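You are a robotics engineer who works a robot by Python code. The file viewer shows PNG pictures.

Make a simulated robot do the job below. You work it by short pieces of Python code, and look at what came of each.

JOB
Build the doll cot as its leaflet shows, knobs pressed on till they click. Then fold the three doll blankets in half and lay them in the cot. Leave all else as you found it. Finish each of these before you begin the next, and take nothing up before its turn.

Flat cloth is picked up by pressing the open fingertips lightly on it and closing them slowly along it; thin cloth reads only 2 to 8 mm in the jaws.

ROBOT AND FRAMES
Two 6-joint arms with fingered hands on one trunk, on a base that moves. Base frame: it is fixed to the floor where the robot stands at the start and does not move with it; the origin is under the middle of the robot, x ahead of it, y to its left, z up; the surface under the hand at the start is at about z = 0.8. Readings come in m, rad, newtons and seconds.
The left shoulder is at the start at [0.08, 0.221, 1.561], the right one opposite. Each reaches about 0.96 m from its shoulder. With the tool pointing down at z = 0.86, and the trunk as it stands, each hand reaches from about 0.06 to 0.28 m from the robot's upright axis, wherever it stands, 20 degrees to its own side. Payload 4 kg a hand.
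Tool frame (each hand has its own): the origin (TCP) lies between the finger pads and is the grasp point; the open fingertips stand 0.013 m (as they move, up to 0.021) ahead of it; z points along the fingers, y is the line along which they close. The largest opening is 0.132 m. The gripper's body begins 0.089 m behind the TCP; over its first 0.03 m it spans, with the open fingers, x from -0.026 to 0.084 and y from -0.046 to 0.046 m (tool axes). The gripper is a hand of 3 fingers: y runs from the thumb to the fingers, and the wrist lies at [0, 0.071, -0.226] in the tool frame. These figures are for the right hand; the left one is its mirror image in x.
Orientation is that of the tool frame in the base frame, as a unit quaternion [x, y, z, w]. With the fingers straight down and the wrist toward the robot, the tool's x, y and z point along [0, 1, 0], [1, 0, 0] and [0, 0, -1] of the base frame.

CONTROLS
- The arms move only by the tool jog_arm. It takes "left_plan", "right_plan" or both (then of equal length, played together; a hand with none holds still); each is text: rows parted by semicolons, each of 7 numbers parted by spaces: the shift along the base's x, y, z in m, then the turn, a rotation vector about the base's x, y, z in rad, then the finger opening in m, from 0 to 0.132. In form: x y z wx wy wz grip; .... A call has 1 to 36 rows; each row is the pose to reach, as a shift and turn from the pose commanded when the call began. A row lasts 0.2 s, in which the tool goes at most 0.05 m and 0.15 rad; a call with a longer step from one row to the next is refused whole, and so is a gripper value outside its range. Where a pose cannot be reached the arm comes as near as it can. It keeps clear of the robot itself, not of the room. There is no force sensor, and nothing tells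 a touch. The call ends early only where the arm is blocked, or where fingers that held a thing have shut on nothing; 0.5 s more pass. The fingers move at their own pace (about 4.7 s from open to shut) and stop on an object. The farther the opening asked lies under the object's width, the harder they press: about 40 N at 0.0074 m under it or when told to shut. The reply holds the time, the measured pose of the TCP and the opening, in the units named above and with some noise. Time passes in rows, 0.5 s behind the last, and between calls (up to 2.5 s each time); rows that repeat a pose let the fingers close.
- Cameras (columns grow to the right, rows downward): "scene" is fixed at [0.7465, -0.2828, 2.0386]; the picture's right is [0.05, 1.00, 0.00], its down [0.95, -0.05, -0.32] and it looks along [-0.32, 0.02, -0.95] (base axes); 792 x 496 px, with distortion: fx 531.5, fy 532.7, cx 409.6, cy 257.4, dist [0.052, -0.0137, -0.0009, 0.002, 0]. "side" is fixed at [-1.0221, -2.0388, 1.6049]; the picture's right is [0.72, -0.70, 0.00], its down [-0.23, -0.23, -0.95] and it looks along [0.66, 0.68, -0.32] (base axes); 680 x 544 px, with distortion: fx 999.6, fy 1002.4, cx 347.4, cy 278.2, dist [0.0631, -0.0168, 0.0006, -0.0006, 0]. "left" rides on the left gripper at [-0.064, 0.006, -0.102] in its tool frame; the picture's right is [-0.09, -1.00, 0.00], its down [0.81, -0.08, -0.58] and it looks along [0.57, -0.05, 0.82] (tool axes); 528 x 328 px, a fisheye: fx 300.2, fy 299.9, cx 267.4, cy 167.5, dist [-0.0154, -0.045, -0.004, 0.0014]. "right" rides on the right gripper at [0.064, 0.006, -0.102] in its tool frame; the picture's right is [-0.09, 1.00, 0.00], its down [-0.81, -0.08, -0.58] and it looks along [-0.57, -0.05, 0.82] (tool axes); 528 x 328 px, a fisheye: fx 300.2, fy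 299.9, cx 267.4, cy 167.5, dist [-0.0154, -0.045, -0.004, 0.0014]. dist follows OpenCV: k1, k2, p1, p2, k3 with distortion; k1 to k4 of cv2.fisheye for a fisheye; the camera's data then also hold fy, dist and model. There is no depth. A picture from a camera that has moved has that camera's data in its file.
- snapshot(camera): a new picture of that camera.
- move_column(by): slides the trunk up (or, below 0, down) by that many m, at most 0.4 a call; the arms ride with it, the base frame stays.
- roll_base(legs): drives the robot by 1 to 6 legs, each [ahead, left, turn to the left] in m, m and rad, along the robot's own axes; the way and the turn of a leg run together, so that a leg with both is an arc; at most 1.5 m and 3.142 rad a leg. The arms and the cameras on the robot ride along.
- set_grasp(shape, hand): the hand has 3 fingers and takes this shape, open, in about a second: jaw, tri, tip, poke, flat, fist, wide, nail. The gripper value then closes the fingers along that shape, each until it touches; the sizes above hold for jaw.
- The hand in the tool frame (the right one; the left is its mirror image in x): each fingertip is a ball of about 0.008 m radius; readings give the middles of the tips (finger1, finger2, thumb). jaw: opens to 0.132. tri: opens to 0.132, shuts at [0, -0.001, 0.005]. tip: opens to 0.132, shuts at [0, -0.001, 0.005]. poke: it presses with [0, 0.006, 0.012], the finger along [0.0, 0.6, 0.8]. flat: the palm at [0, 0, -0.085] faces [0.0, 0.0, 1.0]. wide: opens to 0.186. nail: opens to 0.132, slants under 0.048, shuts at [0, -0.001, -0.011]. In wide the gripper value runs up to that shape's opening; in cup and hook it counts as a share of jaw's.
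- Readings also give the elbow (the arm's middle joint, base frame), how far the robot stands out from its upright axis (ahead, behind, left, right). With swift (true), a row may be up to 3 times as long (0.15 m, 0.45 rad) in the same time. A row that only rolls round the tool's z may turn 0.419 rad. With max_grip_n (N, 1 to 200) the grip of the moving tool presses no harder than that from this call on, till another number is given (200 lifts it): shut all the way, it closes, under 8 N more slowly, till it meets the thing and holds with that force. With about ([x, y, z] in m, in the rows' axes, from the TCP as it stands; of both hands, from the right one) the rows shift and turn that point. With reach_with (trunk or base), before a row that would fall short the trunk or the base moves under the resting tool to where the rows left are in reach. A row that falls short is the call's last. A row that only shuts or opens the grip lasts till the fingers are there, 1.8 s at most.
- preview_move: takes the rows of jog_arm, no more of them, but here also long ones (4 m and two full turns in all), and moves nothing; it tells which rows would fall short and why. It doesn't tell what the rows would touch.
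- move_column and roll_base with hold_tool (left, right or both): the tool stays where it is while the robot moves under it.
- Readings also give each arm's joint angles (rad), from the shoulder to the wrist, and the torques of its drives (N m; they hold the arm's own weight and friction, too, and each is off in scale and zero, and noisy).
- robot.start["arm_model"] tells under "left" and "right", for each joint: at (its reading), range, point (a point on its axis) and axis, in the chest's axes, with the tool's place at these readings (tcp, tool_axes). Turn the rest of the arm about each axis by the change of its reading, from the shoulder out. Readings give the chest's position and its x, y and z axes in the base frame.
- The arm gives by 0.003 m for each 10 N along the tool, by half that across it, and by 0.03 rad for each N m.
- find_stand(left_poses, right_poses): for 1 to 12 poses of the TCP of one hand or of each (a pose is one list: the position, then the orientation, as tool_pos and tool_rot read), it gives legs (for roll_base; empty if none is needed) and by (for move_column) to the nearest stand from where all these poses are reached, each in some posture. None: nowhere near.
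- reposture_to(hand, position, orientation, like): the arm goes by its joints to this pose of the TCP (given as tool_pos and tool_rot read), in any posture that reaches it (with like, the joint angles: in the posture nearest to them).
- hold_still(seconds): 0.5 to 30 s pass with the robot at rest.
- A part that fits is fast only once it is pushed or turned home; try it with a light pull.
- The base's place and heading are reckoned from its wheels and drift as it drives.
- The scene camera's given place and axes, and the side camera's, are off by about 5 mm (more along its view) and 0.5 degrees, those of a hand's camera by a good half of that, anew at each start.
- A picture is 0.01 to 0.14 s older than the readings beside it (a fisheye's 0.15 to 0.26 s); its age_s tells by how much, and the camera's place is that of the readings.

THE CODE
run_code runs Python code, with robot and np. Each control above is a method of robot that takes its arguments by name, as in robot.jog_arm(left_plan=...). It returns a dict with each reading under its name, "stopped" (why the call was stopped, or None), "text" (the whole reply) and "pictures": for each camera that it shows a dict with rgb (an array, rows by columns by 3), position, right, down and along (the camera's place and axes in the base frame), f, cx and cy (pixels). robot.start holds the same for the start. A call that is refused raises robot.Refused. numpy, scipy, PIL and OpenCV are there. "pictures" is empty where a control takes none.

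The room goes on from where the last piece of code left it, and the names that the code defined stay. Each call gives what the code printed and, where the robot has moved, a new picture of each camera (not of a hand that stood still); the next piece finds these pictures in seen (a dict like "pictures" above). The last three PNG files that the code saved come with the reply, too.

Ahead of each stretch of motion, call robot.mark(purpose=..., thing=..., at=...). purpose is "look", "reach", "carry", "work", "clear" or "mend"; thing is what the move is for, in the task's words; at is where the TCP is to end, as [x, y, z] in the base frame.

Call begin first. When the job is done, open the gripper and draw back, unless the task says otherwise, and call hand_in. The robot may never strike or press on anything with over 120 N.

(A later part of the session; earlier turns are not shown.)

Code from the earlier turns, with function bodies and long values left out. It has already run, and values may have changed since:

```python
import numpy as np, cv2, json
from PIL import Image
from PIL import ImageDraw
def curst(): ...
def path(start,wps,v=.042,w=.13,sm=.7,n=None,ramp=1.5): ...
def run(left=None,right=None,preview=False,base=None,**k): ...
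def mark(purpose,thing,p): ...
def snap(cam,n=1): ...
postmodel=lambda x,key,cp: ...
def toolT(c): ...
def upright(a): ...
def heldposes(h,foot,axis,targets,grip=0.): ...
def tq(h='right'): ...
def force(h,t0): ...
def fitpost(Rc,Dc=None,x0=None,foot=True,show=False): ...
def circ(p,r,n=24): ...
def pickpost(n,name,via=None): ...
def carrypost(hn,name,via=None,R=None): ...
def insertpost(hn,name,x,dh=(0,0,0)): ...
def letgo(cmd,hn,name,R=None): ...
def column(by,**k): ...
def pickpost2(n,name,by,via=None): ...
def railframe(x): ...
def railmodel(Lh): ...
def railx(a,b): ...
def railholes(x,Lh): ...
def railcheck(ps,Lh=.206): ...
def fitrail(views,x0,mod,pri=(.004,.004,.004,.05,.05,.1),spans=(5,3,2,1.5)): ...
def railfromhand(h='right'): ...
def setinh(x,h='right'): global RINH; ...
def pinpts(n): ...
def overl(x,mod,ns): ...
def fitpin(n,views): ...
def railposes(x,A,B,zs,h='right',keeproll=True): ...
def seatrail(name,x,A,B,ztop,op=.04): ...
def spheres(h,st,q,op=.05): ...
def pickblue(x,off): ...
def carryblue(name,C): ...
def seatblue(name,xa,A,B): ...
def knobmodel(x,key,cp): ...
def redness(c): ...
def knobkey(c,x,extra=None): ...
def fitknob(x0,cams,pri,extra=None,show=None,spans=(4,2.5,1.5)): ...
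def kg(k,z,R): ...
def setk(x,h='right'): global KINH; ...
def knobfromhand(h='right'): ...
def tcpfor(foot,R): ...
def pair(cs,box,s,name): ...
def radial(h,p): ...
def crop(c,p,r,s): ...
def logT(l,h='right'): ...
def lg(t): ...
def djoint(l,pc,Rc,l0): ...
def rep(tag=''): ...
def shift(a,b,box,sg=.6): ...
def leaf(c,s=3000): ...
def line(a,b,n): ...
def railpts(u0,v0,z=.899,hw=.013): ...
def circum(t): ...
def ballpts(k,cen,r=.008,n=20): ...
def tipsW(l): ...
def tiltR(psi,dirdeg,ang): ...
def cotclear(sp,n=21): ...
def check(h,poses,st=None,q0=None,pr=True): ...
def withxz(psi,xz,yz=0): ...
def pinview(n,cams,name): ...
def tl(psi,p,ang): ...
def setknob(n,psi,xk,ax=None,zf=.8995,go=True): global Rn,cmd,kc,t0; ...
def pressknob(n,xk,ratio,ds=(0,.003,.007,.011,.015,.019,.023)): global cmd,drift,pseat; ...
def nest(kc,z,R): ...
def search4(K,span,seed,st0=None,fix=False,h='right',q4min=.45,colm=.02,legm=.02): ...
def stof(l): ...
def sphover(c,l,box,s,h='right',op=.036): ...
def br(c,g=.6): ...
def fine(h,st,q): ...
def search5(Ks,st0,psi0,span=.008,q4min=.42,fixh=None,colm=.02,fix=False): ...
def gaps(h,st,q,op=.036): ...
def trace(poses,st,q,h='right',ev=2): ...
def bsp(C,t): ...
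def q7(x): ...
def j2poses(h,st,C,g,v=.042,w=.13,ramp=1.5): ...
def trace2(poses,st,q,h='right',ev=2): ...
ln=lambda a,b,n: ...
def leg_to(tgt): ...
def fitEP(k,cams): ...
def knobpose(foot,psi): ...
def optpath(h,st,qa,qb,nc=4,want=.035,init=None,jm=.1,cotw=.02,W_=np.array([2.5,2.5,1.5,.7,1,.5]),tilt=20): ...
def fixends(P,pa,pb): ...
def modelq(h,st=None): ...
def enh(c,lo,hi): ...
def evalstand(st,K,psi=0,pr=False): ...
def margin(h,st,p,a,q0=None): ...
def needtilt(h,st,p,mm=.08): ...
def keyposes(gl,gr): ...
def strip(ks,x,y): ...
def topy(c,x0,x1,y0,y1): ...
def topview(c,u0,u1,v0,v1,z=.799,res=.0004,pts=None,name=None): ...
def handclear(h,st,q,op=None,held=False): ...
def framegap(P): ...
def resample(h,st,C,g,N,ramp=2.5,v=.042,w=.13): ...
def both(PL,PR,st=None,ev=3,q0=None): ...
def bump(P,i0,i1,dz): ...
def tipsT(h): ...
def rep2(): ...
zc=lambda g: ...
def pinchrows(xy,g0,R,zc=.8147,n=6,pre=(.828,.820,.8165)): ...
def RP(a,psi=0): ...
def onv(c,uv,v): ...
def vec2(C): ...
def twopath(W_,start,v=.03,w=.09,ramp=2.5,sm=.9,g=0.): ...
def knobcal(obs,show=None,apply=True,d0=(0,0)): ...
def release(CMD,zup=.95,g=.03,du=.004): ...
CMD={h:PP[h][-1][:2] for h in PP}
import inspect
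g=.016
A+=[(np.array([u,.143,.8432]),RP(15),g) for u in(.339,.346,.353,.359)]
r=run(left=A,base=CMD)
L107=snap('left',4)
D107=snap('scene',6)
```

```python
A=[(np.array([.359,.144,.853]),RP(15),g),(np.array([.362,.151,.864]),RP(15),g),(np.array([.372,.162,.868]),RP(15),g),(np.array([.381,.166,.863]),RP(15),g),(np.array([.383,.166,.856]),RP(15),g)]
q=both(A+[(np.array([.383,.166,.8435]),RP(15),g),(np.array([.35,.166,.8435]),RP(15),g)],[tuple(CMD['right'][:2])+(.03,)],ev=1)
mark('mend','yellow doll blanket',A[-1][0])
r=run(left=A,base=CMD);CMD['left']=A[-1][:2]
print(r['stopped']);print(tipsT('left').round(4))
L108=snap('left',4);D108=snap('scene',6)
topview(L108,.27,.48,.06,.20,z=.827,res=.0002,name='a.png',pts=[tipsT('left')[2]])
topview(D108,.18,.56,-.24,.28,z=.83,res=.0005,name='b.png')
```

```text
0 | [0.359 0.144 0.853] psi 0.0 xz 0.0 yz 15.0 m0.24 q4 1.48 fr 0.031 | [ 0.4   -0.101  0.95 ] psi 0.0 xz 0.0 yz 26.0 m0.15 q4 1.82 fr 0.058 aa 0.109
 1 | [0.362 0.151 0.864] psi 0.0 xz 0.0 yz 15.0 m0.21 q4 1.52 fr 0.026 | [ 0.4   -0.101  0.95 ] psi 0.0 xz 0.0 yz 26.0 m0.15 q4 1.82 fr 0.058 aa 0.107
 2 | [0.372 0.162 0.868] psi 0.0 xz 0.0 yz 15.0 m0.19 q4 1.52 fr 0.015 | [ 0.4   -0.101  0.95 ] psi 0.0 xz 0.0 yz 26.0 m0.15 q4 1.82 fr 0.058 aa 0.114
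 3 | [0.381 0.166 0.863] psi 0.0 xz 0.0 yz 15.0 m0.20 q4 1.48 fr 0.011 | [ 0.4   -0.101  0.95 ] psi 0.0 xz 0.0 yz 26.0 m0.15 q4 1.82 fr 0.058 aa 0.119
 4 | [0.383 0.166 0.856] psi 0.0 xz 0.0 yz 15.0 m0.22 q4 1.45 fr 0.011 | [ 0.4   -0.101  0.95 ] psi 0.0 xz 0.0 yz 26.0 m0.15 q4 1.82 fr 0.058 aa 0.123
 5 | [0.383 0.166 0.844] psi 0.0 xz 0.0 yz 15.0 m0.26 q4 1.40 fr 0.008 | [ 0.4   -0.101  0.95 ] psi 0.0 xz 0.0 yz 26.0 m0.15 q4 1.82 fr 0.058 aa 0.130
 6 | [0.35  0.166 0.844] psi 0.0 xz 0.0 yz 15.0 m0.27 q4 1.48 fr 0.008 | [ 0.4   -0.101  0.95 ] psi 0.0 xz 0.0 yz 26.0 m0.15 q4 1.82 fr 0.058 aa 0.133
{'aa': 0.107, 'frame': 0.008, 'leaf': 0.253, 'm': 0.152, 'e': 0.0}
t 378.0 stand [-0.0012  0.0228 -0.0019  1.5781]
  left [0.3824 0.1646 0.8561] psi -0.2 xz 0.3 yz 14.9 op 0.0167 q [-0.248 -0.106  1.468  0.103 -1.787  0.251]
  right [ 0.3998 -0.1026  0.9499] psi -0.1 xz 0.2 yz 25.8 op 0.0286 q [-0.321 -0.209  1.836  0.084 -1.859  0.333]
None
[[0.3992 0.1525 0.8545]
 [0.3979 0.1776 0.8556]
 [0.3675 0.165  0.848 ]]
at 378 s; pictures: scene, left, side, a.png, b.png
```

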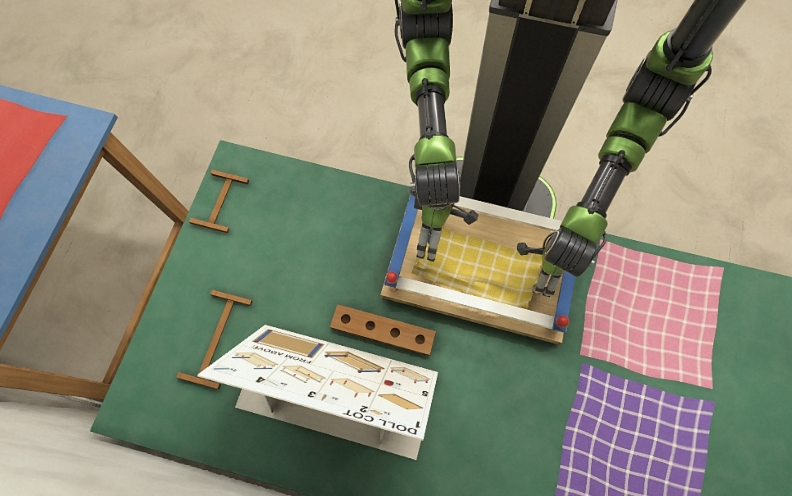

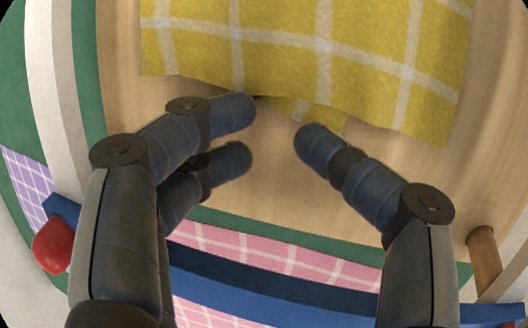

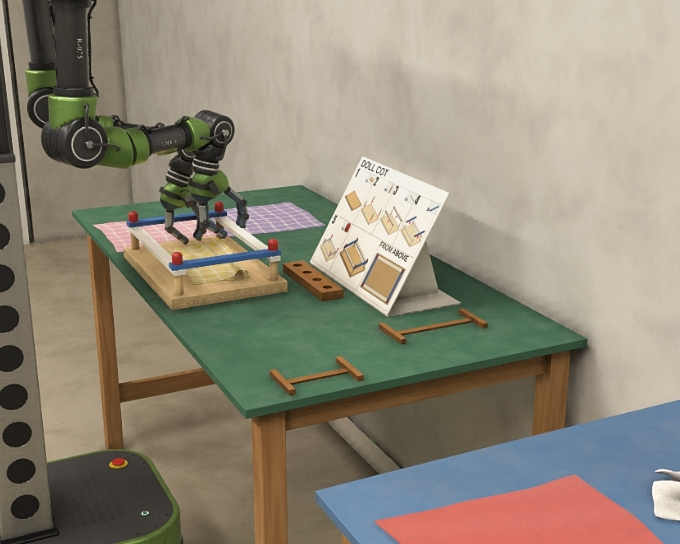

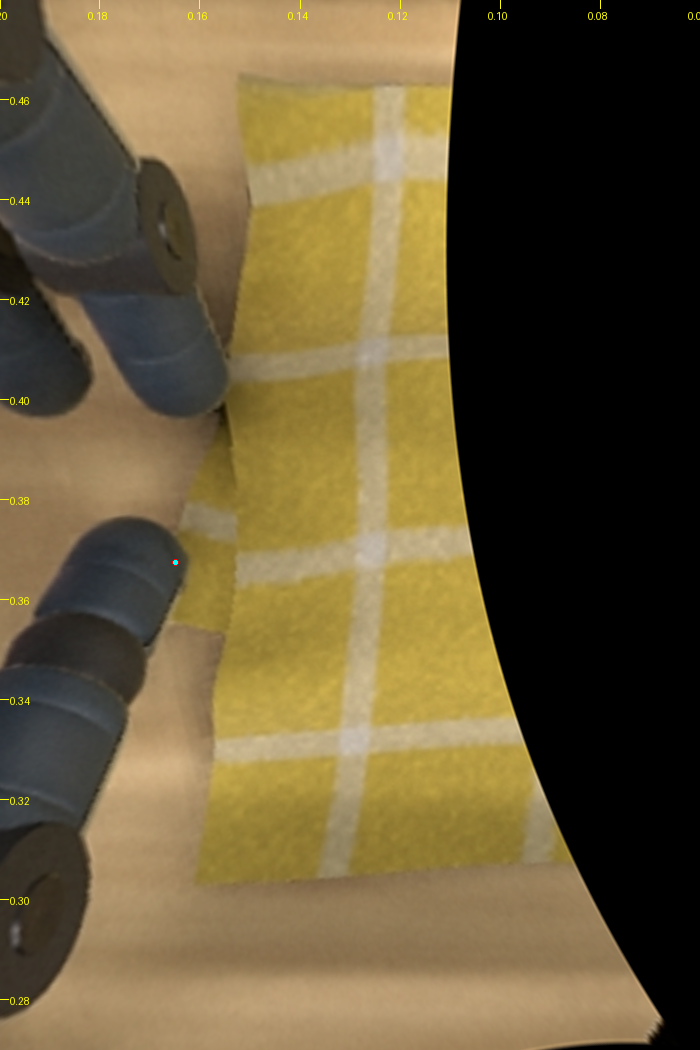

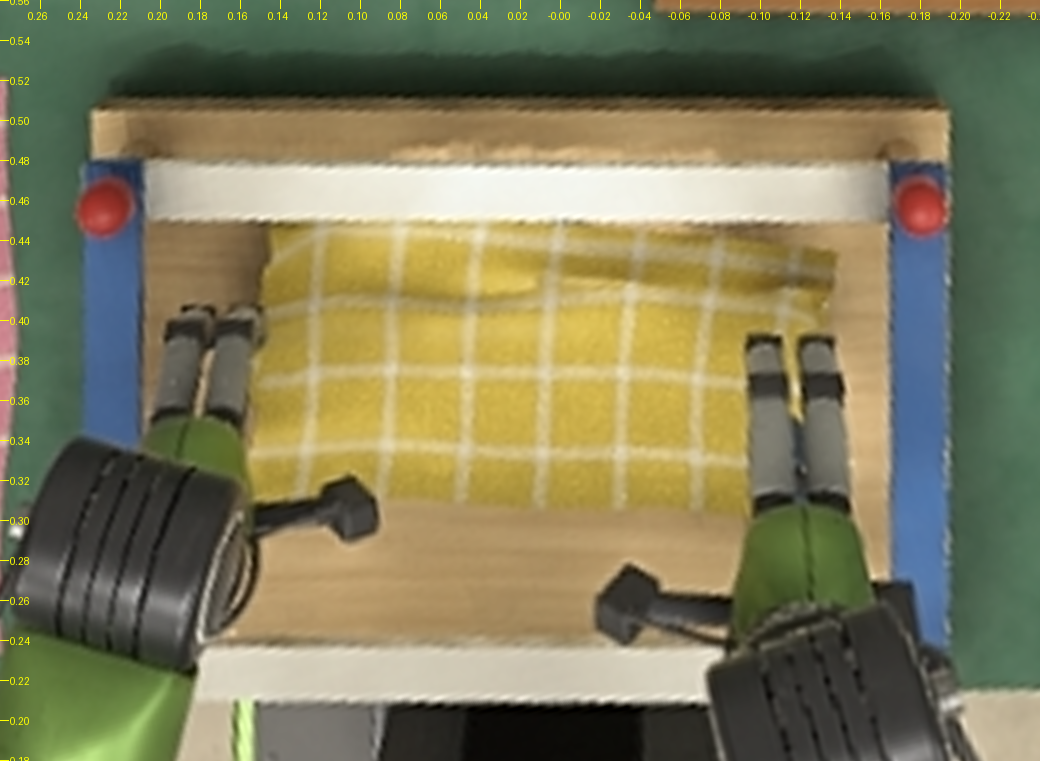

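```python
A=[(np.array([.380,.164,.849]),RP(15),g),(np.array([.380,.1635,.8435]),RP(15),g),(np.array([.380,.1635,.8435]),RP(15),g)]
A+=[(np.array([u,v,.8435]),RP(15),g) for u,v in((.376,.164),(.368,.1655),(.359,.167),(.351,.168),(.345,.1685))]
q=both(A,[tuple(CMD['right'][:2])+(.03,)],ev=0)
mark('mend','yellow doll blanket',A[-1][0])
r=run(left=A,base=CMD);CMD['left']=A[-1][:2]
print(r['stopped']);print(tipsT('left').round(4))
L109=snap('left',4);D109=snap('scene',6)
topview(L109,.26,.48,.06,.20,z=.827,res=.0002,name='a.png',pts=[tipsT('left')[2]])
topview(D109,.18,.56,-.24,.28,z=.83,res=.0005,name='b.png')
```

```text
{'aa': 0.125, 'frame': 0.005, 'leaf': 0.253, 'm': 0.152, 'e': 0.0}
t 380.2 stand [-0.0017  0.0225 -0.0019  1.5782]
  left [0.3471 0.1659 0.8465] psi -0.1 xz 0.2 yz 15.0 op 0.0157 q [-0.272 -0.19   1.515  0.113 -1.745  0.271]
  right [ 0.3998 -0.1028  0.9497] psi -0.1 xz 0.2 yz 25.8 op 0.0286 q [-0.319 -0.209  1.834  0.084 -1.857  0.333]
None
[[0.3638 0.1538 0.845 ]
 [0.3625 0.1789 0.846 ]
 [0.332  0.1663 0.8382]]
at 380 s; pictures: scene, left, side, a.png, b.png
```

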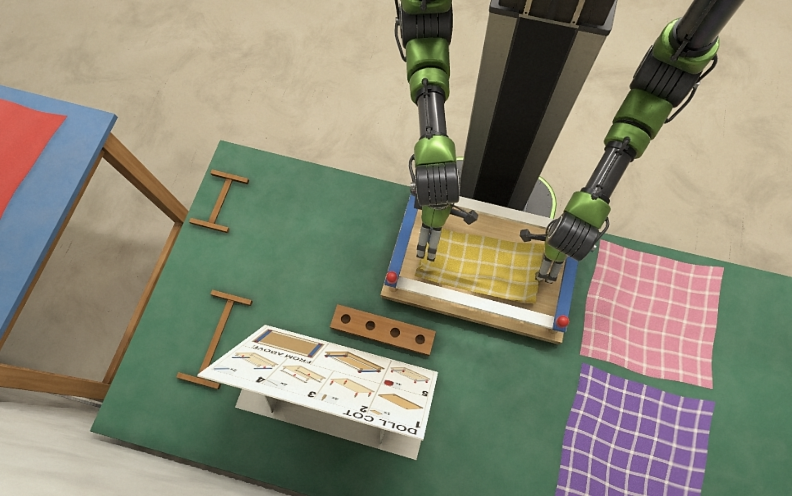

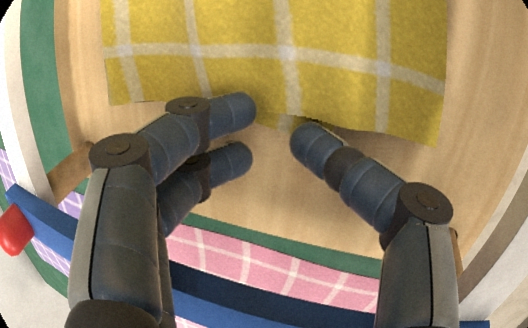

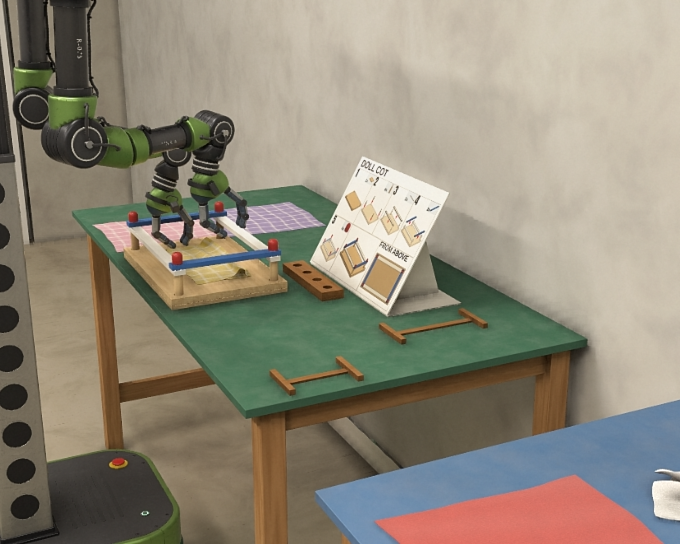

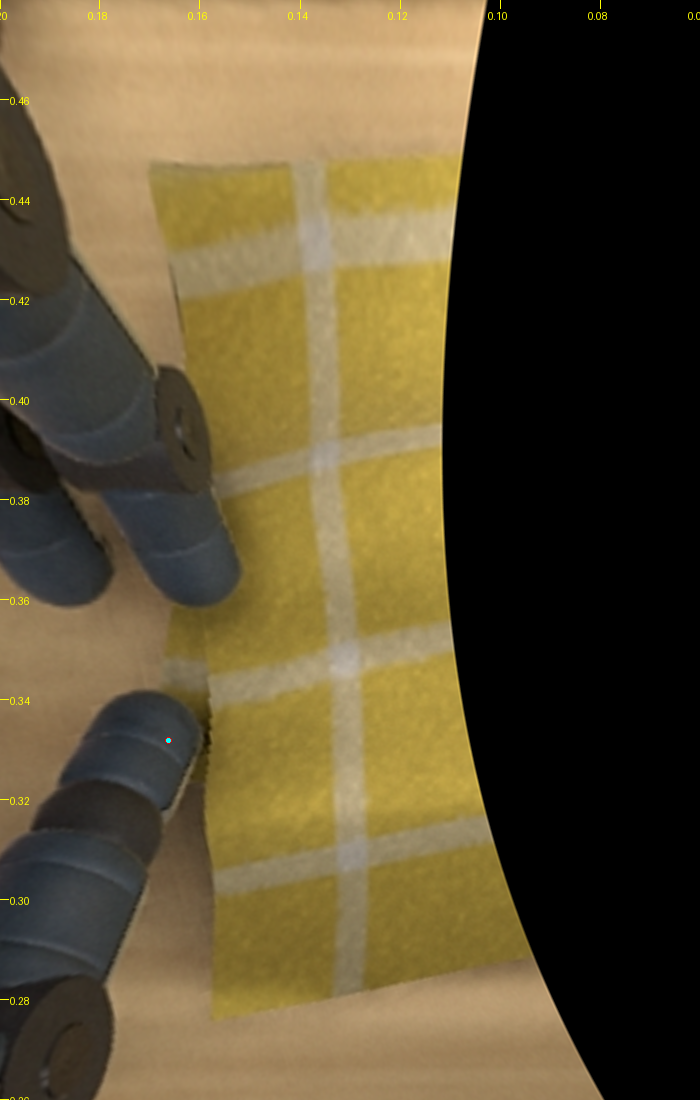

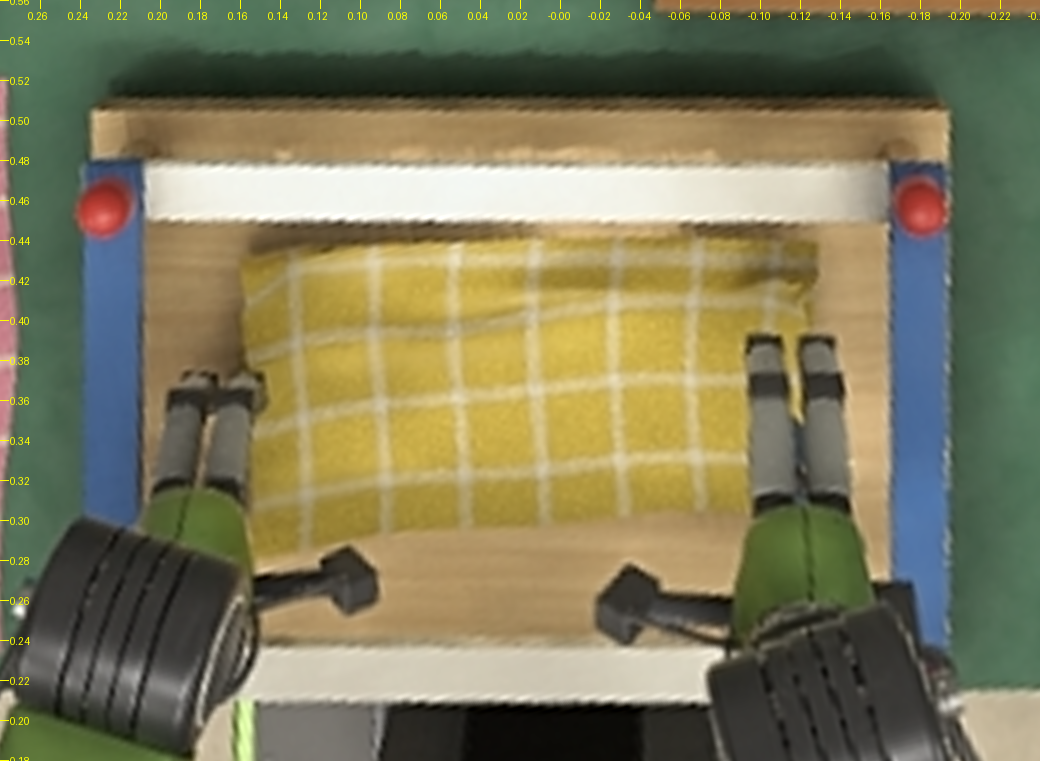

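```python
import time
def clothsim(X0,pin,traj,Lg,mu,Tend,dt=2.5e-4,rec=12):
    "X0 (B,n,2); pin index; traj(t)->(B,2) or None; unit node mass"
    X=X0.copy();V=np.zeros_like(X);B,n,_=X.shape;l=.288/(n-1);G=9.81
    kb=(Lg**3*G/l/l)[:,None];ks=3e6;anc=X[...,0].copy();out=[];N=int(Tend/dt)
    for it in range(N):
        d=np.diff(X,axis=1);L=np.hypot(d[...,0],d[...,1]);e=d/L[...,None];nn=np.stack([-e[...,1],e[...,0]],-1)
        dv=np.diff(V,axis=1);f=e*(ks*(L-l)+300*(dv*e).sum(-1))[...,None]
        th=np.arctan2(e[:,:-1,0]*e[:,1:,1]-e[:,:-1,1]*e[:,1:,0],(e[:,:-1]*e[:,1:]).sum(-1));M=kb*th
        Q=np.zeros((B,n-1));Q[:,:-1]-=M;Q[:,1:]+=M;f=f+nn*(Q/L)[...,None]
        F=np.zeros_like(X);F[:,:-1]+=f;F[:,1:]-=f;F[...,1]-=G;F-=12*V
        Nn=np.maximum(0,-1e5*X[...,1]-200*V[...,1])*(X[...,1]<0);F[...,1]+=Nn
        ft=-2e5*(X[...,0]-anc);lim=mu[:,None]*Nn;ft=np.clip(ft,-lim,lim);anc=X[...,0]+ft/2e5;F[...,0]+=ft
        V+=F*dt;p=traj(it*dt)
        if p is not None: V[:,pin]=(p-X[:,pin])/dt
        X+=V*dt
        if it%(N//rec)==0 or it==N-1: out.append(X.copy())
    return np.array(out)
def drawsim(O,name,cols=3):
    B=O.shape[1];im=Image.new('RGB',(420*cols,300*((B+cols-1)//cols)),'white');d=ImageDraw.Draw(im)
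    for b in range(B):
        ox,oy=420*(b%cols),300*(b//cols);f=lambda p:(ox+(p[0]-.24)*1450,oy+285-p[1]*1450)
        for u in(.2485,.479): d.rectangle([f((u-.0135,.061)),f((u+.0135,.049))],outline='gray')
        for k,X in enumerate(O[:,b]):
            t=k/(len(O)-1);d.line([f(p) for p in X],fill=(int(255*t),int(160*(1-t)),int(255*(1-t))),width=3 if k==len(O)-1 else 1)
        X=O[-1,b];d.text((ox+5,oy+5),'top %.3f bottom %.3f crease %.3f'%(X[0,0],X[-1,0],X[:,0].max()),fill='black')
    im.save(name)
n=17;l=.018
X=np.zeros((n,2));X[:10]=np.c_[.303+l*np.arange(10),np.r_[np.zeros(6),.004,.010,.016,.016]];X[10:]=np.c_[.458-l*np.arange(7),np.zeros(7)]
Lg=np.array([.012,.018,.024]*2);mu=np.array([.3]*3+[.7]*3)
t0=time.time();O=clothsim(np.array([X]*6),1,lambda t:None,Lg,mu,1.);print(time.time()-t0);XS=O[-1];print(XS[:,:,1].max(1));drawsim(O,'a.png')
```

```text
0.22848057746887207
[0.0174 0.0172 0.019  0.0175 0.0172 0.019 ]
at 380 s; pictures: a.png
```

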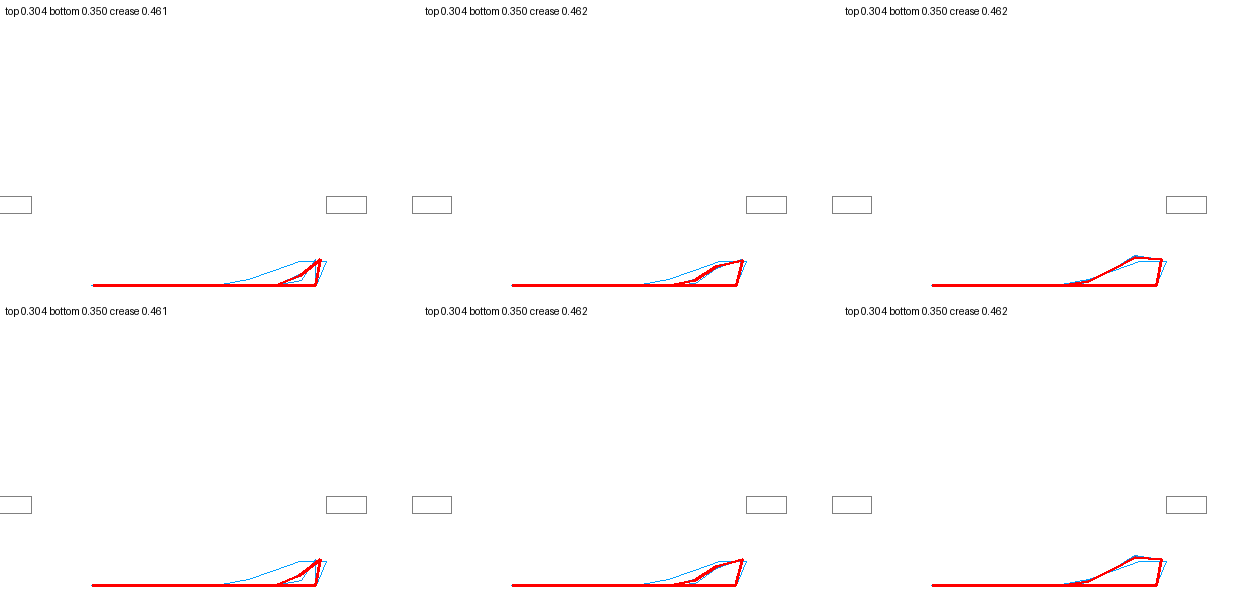

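```python
def mktraj(Ws,sp=.08):
    Ws=np.array(Ws,float);s=np.r_[0,np.cumsum(np.linalg.norm(np.diff(Ws,axis=0),axis=1))]/sp
    return (lambda t:None if t>s[-1]+.3 else np.array([np.interp(t,s,Ws[:,0]),np.interp(t,s,Ws[:,1])])),s[-1]+1.
Lg=np.array([.014,.019,.025]*2)
p0=XS[0,1]
for nm,Ws in(('a',[p0,(.33,.06),(.37,.07),(.368,.012)]),('b',[p0,(.32,.09),(.38,.14),(.43,.14),(.425,.105),(.34,.012)]),('c',[p0,(.322,.07),(.37,.10),(.41,.10),(.405,.07),(.36,.012)])):
    tr,Te=mktraj(Ws);O=clothsim(XS,1,tr,Lg,mu,Te,rec=16);drawsim(O,nm+'.png')
```

```text
at 380 s; pictures: a.png, b.png, c.png
```

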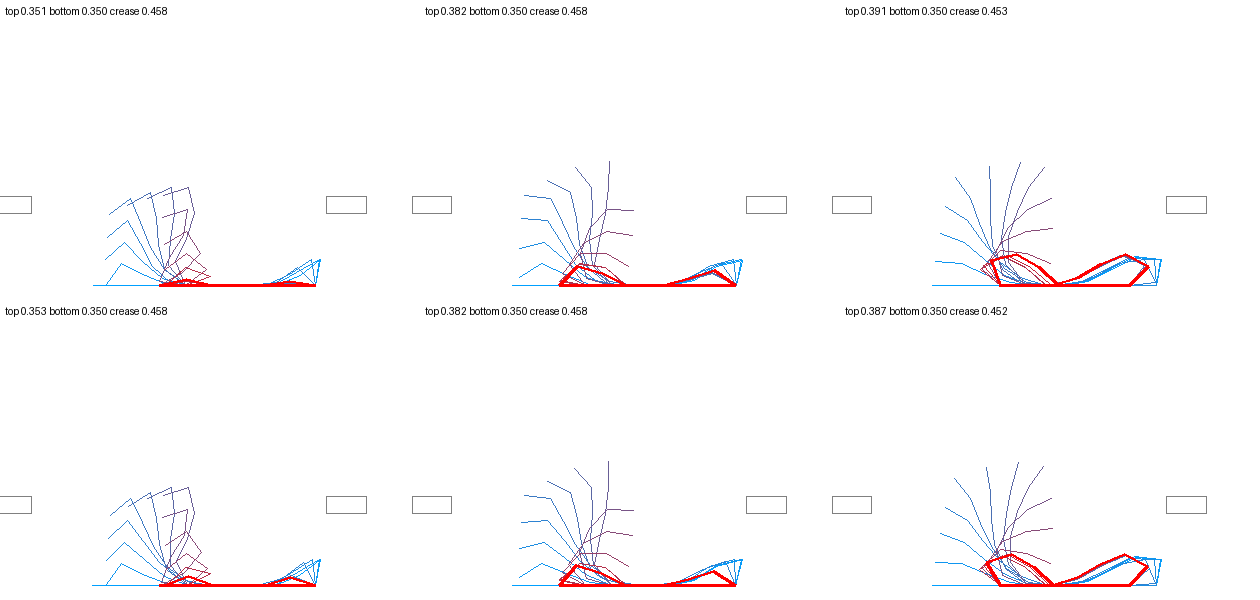

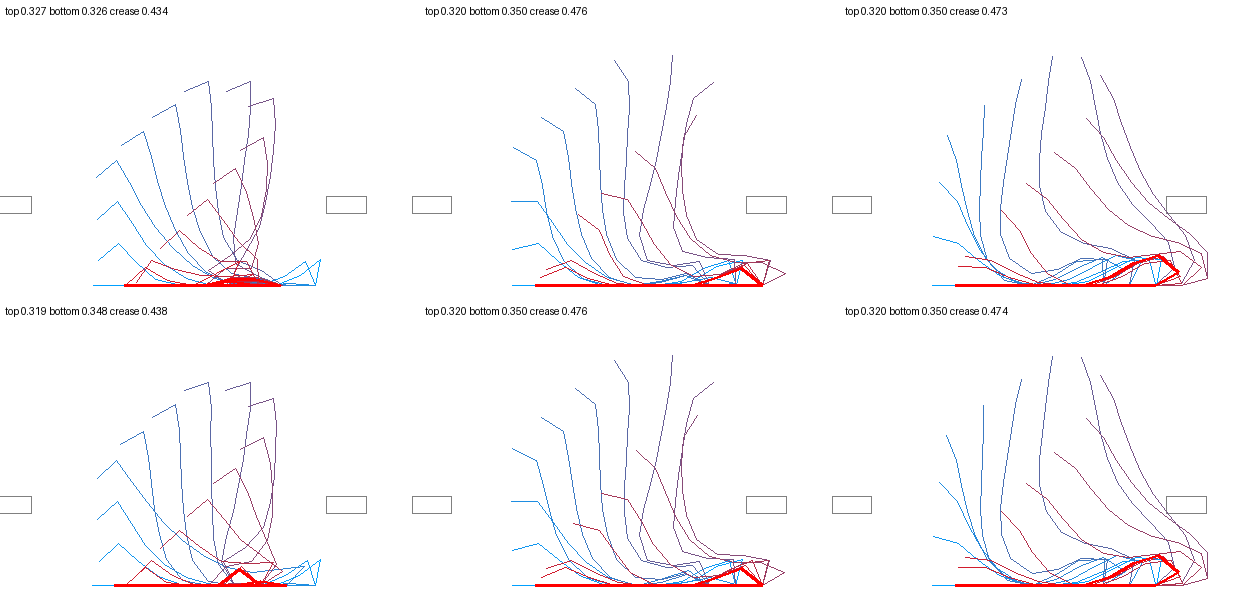

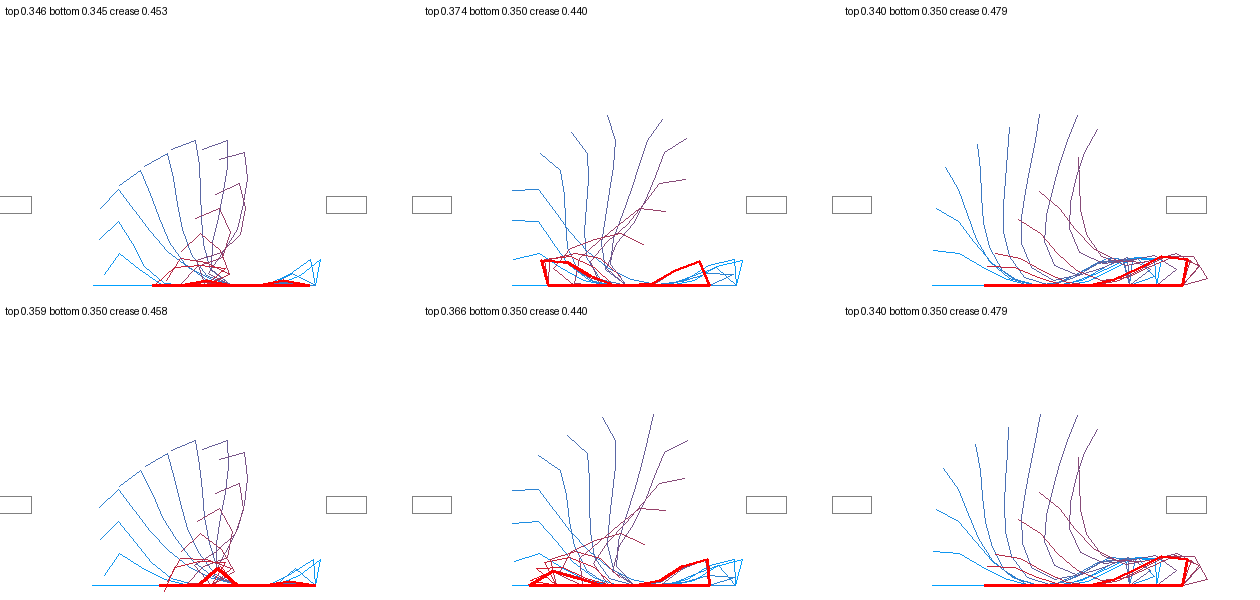

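```python
Lg=np.array([.014,.019,.025]*2);mu=np.array([.3]*3+[.8]*3)
p0=XS[0,2]
for nm,Ws in(('a',[p0,(.335,.03),(.33,.225),(.44,.135),(.45,.10),(.345,.016)]),('b',[p0,(.335,.03),(.33,.235),(.42,.16),(.44,.12),(.42,.085),(.345,.016)]),('c',[p0,(.335,.03),(.32,.235),(.41,.16),(.44,.115),(.43,.085),(.345,.016)])):
    tr,Te=mktraj(Ws,.12);O=clothsim(XS,2,tr,Lg,mu,Te,rec=22);O[...,1]*=.75;drawsim(O,nm+'.png')
```

```text
at 380 s; pictures: a.png, b.png, c.png
```

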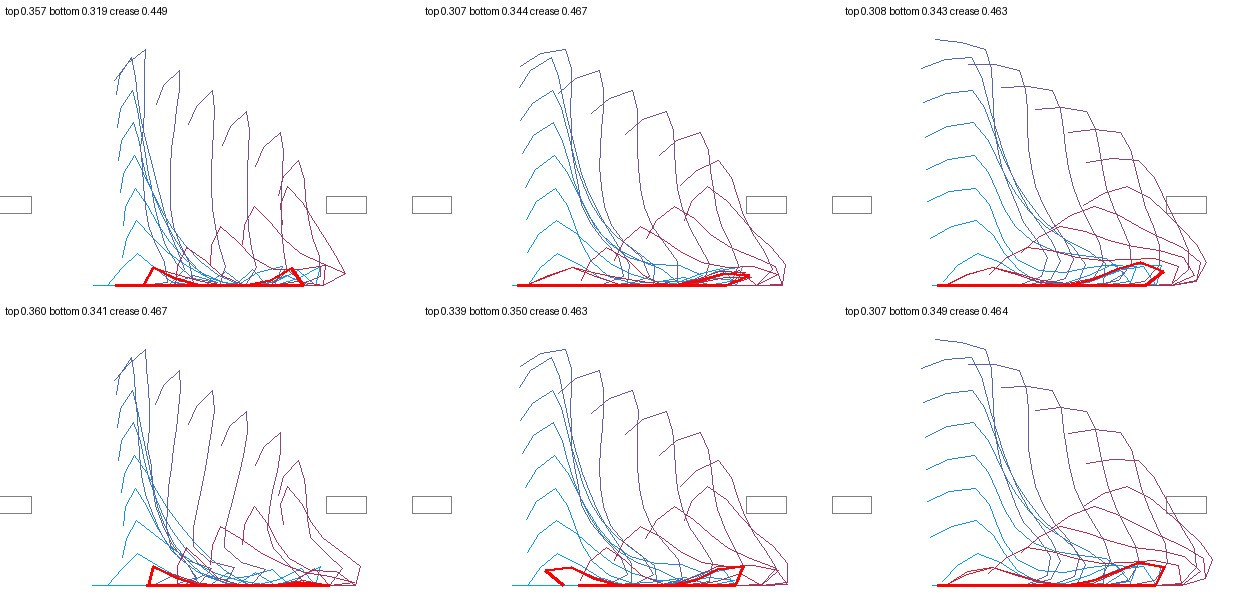

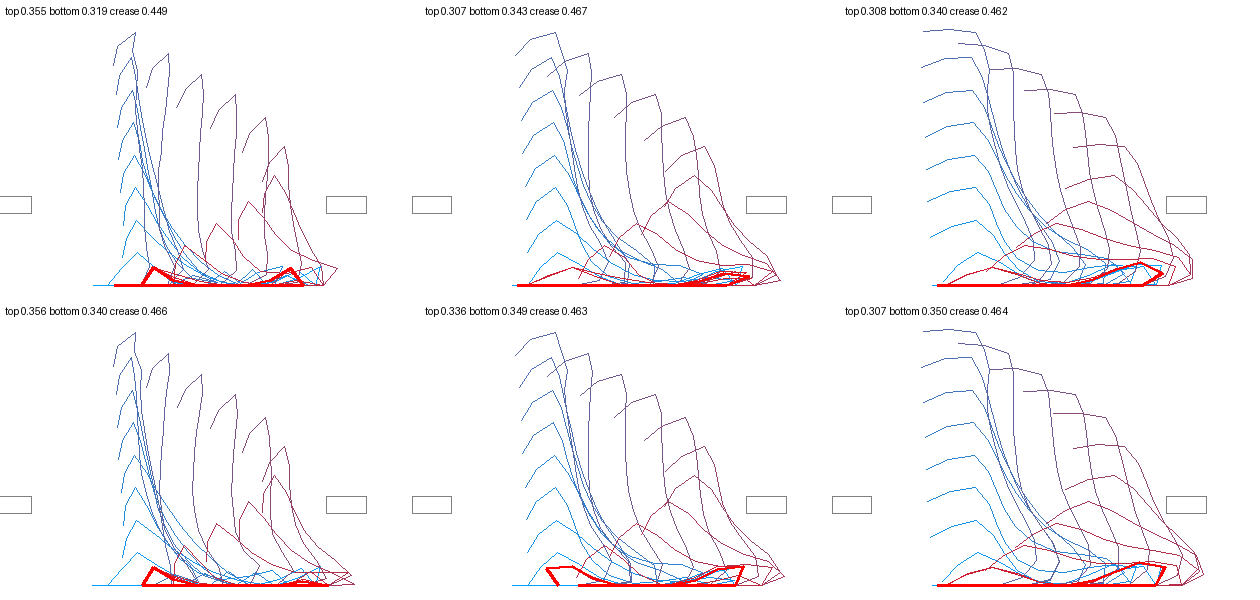

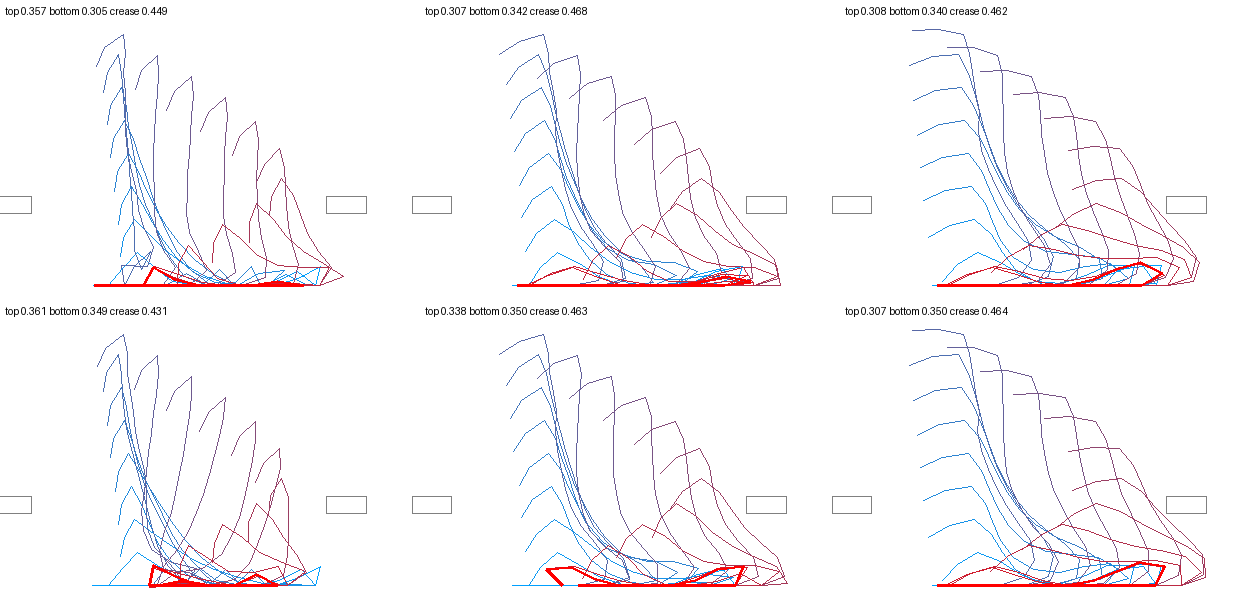

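```python
for nm,Ws in(('a',[p0,(.335,.03),(.305,.262),(.31,.25),(.42,.15),(.425,.11),(.335,.04),(.35,.016)]),('b',[p0,(.335,.03),(.30,.262),(.305,.25),(.40,.175),(.43,.125),(.41,.09),(.335,.04),(.35,.016)])):
    tr,Te=mktraj(Ws,.12);O=clothsim(XS,2,tr,Lg,mu,Te,rec=26);O[...,1]*=.68;drawsim(O,nm+'.png')
K=[(.335,.842,0),(.335,.842,2),(.335,.842,4),(.335,.87,9),(.325,.93,20),(.315,1.0,31),(.30,1.085,44),(.31,1.07,42),(.40,.995,33),(.43,.945,26),(.41,.915,20),(.335,.865,9),(.35,.845,7)]
q=both([(np.array([u,.135,z]),RP(a),.04 if i<3 else 0) for i,(u,z,a) in enumerate(K)],[(np.array([u,-.095,z]),RP(a),.04 if i<3 else 0) for i,(u,z,a) in enumerate(K)],ev=1)
```

```text
 0 | [0.335 0.135 0.842] psi 0.0 xz 0.0 yz 0.0 m0.07 q4 1.29 fr 0.013 | [ 0.335 -0.095  0.842] psi 0.0 xz 0.0 yz 0.0 m0.06 q4 1.29 fr 0.013 aa 0.060
 1 | [0.335 0.135 0.842] psi 0.0 xz 0.0 yz 2.0 m0.09 q4 1.32 fr 0.011 | [ 0.335 -0.095  0.842] psi 0.0 xz 0.0 yz 2.0 m0.09 q4 1.33 fr 0.011 aa 0.060
 2 | [0.335 0.135 0.842] psi 0.0 xz 0.0 yz 4.0 m0.12 q4 1.35 fr 0.010 | [ 0.335 -0.095  0.842] psi 0.0 xz 0.0 yz 4.0 m0.11 q4 1.36 fr 0.010 aa 0.060
 3 | [0.335 0.135 0.87 ] psi 0.0 xz 0.0 yz 9.0 m0.11 q4 1.53 fr 0.022 | [ 0.335 -0.095  0.87 ] psi 0.0 xz 0.0 yz 9.0 m0.10 q4 1.54 fr 0.022 aa 0.060
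 4 | [0.325 0.135 0.93 ] psi 0.0 xz 0.0 yz 20.0 m0.14 q4 1.86 fr 0.050 | [ 0.325 -0.095  0.93 ] psi 0.0 xz 0.0 yz 20.0 m0.13 q4 1.87 fr 0.049 aa 0.060
 5 | [0.315 0.135 1.   ] psi 0.0 xz 0.0 yz 31.0 m0.17 q4 2.15 fr 0.095 | [ 0.315 -0.095  1.   ] psi 0.0 xz 0.0 yz 31.0 m0.18 q4 2.15 fr 0.094 aa 0.060
 6 | [0.3   0.135 1.085] psi 0.0 xz 0.0 yz 44.0 m0.15 q4 2.42 fr 0.158 | [ 0.3   -0.095  1.085] psi 0.0 xz 0.0 yz 44.0 m0.14 q4 2.43 fr 0.158 aa 0.060
 7 | [0.31  0.135 1.07 ] psi 0.0 xz 0.0 yz 42.0 m0.20 q4 2.37 fr 0.147 | [ 0.31  -0.095  1.07 ] psi 0.0 xz 0.0 yz 42.0 m0.19 q4 2.37 fr 0.147 aa 0.060
 8 | [0.4   0.135 0.995] psi 0.0 xz 0.0 yz 33.0 m0.16 q4 1.99 fr 0.096 | [ 0.4   -0.095  0.995] psi 0.0 xz 0.0 yz 33.0 m0.17 q4 1.99 fr 0.096 aa 0.060
 9 | [0.43  0.135 0.945] psi 0.0 xz 0.0 yz 26.0 m0.16 q4 1.73 fr 0.052 | [ 0.43  -0.095  0.945] psi 0.0 xz 0.0 yz 26.0 m0.16 q4 1.73 fr 0.052 aa 0.060
10 | [0.41  0.135 0.915] psi 0.0 xz 0.0 yz 20.0 m0.14 q4 1.63 fr 0.042 | [ 0.41  -0.095  0.915] psi 0.0 xz 0.0 yz 20.0 m0.14 q4 1.63 fr 0.042 aa 0.060
11 | [0.335 0.135 0.865] psi 0.0 xz 0.0 yz 9.0 m0.12 q4 1.51 fr 0.019 | [ 0.335 -0.095  0.865] psi 0.0 xz 0.0 yz 9.0 m0.12 q4 1.52 fr 0.019 aa 0.060
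12 | [0.35  0.135 0.845] psi 0.0 xz 0.0 yz 7.0 m0.15 q4 1.37 fr 0.029 | [ 0.35  -0.095  0.845] psi 0.0 xz 0.0 yz 7.0 m0.15 q4 1.37 fr 0.029 aa 0.060
{'aa': 0.06, 'frame': 0.01, 'leaf': 0.225, 'm': 0.062, 'e': 0.0}
at 380 s; pictures: a.png, b.png
```

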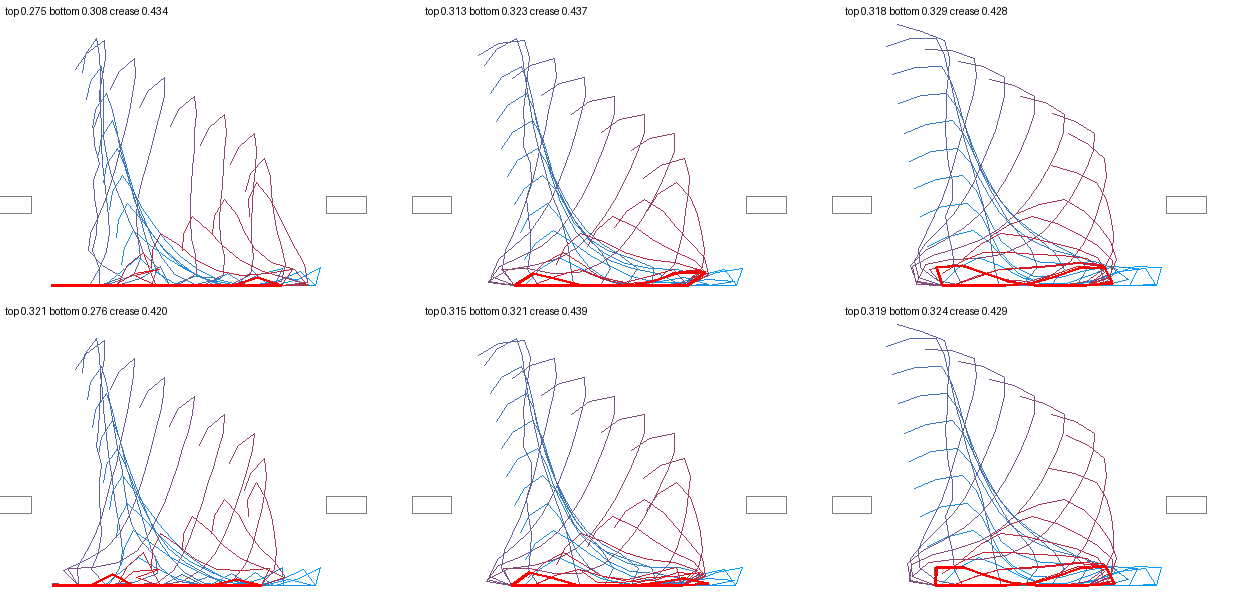

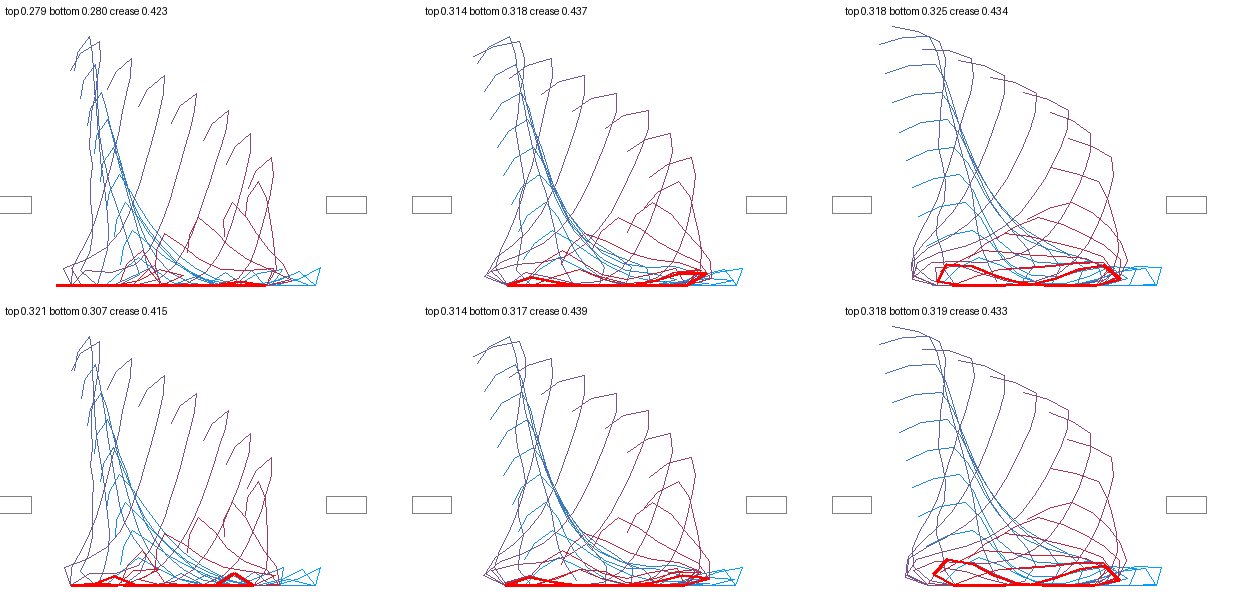

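```python
g=.016
A=[(np.array([u,v,.8435]),RP(15),g) for u,v in((.349,.168),(.357,.167),(.365,.166),(.371,.165))]
A+=[(np.array([.372,.165,.851]),RP(14.5),g),(np.array([.369,.160,.862]),RP(13),.022),(np.array([.357,.149,.868]),RP(10.5),.03),(np.array([.343,.138,.866]),RP(8),.036),(np.array([.335,.133,.861]),RP(6),.04),(np.array([.333,.132,.856]),RP(5),.04)]
Bq=path(tuple(CMD['right'][:2])+(.03,),[(np.array([.350,-.097,.895]),RP(14),.04),(np.array([.333,-.096,.856]),RP(5),.04)],n=len(A),ramp=3)
q=both(A,Bq,ev=1)
run(left=A,right=Bq,base=CMD,preview=True)
```

```text
0 | [0.349 0.168 0.844] psi 0.0 xz 0.0 yz 15.0 m0.27 q4 1.49 fr 0.006 | [ 0.398 -0.101  0.948] psi 0.0 xz 0.0 yz 25.5 m0.15 q4 1.82 fr 0.056 aa 0.133
 1 | [0.357 0.167 0.844] psi 0.0 xz 0.0 yz 15.0 m0.27 q4 1.47 fr 0.007 | [ 0.392 -0.1    0.941] psi 0.0 xz 0.0 yz 24.1 m0.14 q4 1.80 fr 0.053 aa 0.127
 2 | [0.365 0.166 0.844] psi 0.0 xz 0.0 yz 15.0 m0.26 q4 1.45 fr 0.008 | [ 0.382 -0.1    0.93 ] psi 0.0 xz 0.0 yz 21.7 m0.13 q4 1.77 fr 0.049 aa 0.120
 3 | [0.371 0.165 0.844] psi 0.0 xz 0.0 yz 15.0 m0.26 q4 1.43 fr 0.009 | [ 0.371 -0.099  0.917] psi 0.0 xz 0.0 yz 18.8 m0.12 q4 1.72 fr 0.042 aa 0.112
 4 | [0.372 0.165 0.851] psi 0.0 xz 0.0 yz 14.5 m0.23 q4 1.46 fr 0.011 | [ 0.36  -0.098  0.904] psi 0.0 xz 0.0 yz 15.8 m0.11 q4 1.67 fr 0.039 aa 0.104
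 5 | [0.369 0.16  0.862] psi 0.0 xz 0.0 yz 13.0 m0.18 q4 1.49 fr 0.017 | [ 0.351 -0.097  0.89 ] psi 0.0 xz 0.0 yz 12.8 m0.10 q4 1.62 fr 0.038 aa 0.092
 6 | [0.357 0.149 0.868] psi 0.0 xz 0.0 yz 10.5 m0.12 q4 1.50 fr 0.028 | [ 0.343 -0.097  0.877] psi 0.0 xz 0.0 yz 9.7 m0.09 q4 1.55 fr 0.026 aa 0.077
 7 | [0.343 0.138 0.866] psi 0.0 xz 0.0 yz 8.0 m0.10 q4 1.49 fr 0.022 | [ 0.337 -0.096  0.865] psi 0.0 xz 0.0 yz 7.1 m0.09 q4 1.49 fr 0.017 aa 0.064
 8 | [0.335 0.133 0.861] psi 0.0 xz 0.0 yz 6.0 m0.09 q4 1.46 fr 0.014 | [ 0.334 -0.096  0.858] psi 0.0 xz 0.0 yz 5.5 m0.09 q4 1.45 fr 0.012 aa 0.059
 9 | [0.333 0.132 0.856] psi 0.0 xz 0.0 yz 5.0 m0.09 q4 1.43 fr 0.011 | [ 0.333 -0.096  0.856] psi 0.0 xz 0.0 yz 5.0 m0.09 q4 1.44 fr 0.011 aa 0.058
{'aa': 0.058, 'frame': 0.006, 'leaf': 0.251, 'm': 0.085, 'e': 0.0}
every row is in reach
at 380 s; pictures: scene, side
```

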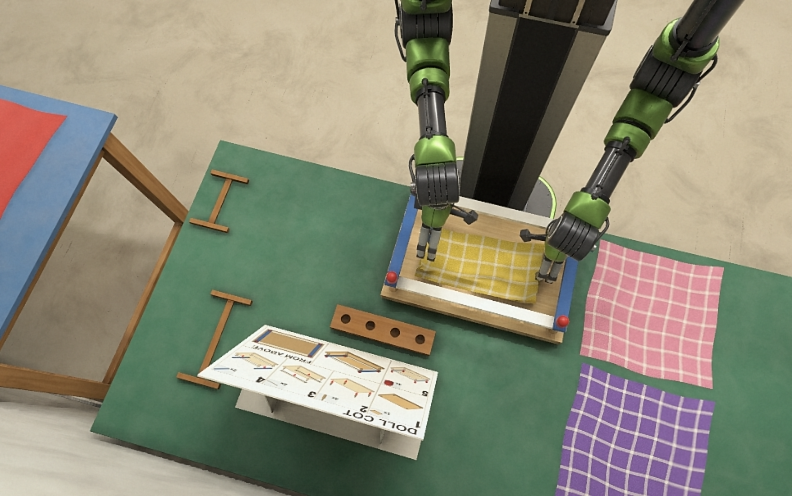

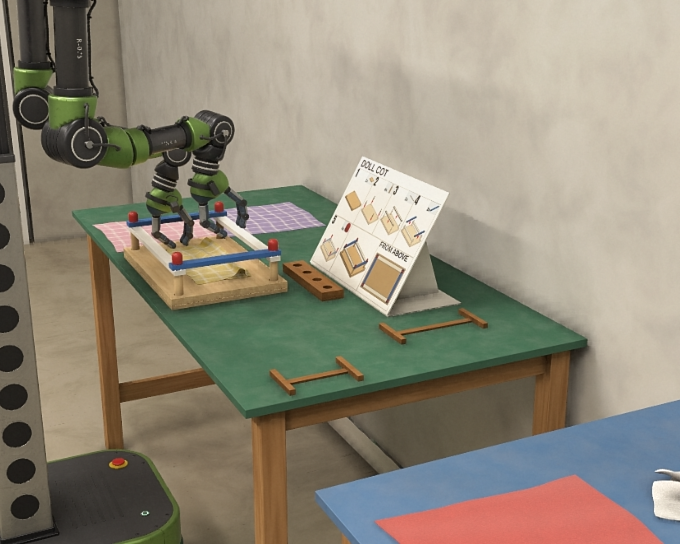

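```python
mark('mend','yellow doll blanket',A[-1][0])
r=run(left=A,right=Bq,base=CMD);CMD['left']=A[-1][:2];CMD['right']=Bq[-1][:2]
print(r['stopped']);print(tipsT('left').round(4));print(tipsT('right').round(4))
L110=snap('left',4);R110=snap('right',4);D110=snap('scene',6)
topview(L110,.26,.48,.06,.20,z=.829,res=.00025,name='a.png',pts=tipsT('left'))
topview(R110,.26,.48,-.16,-.02,z=.829,res=.00025,name='b.png',pts=tipsT('right'))
topview(D110,.18,.56,-.24,.28,z=.83,res=.0005,name='c.png')
```

```text
t 383.0 stand [-0.0009  0.0228 -0.0019  1.5781]
  left [0.3331 0.1297 0.8562] psi -0.2 xz -0.0 yz 4.8 op 0.0396 q [-0.354 -0.098  1.442  0.215 -1.92   0.368]
  right [ 0.3329 -0.0978  0.8561] psi -0.1 xz 0.2 yz 4.8 op 0.0382 q [-0.316 -0.108  1.452  0.194 -1.927  0.328]
None
[[0.3619 0.1182 0.8532]
 [0.3608 0.1418 0.8539]
 [0.3042 0.1299 0.8507]]
[[ 0.3614 -0.0859  0.8521]
 [ 0.361  -0.1095  0.8523]
 [ 0.3037 -0.0981  0.8499]]
at 383 s; pictures: scene, right, left, side, a.png, b.png, c.png
```

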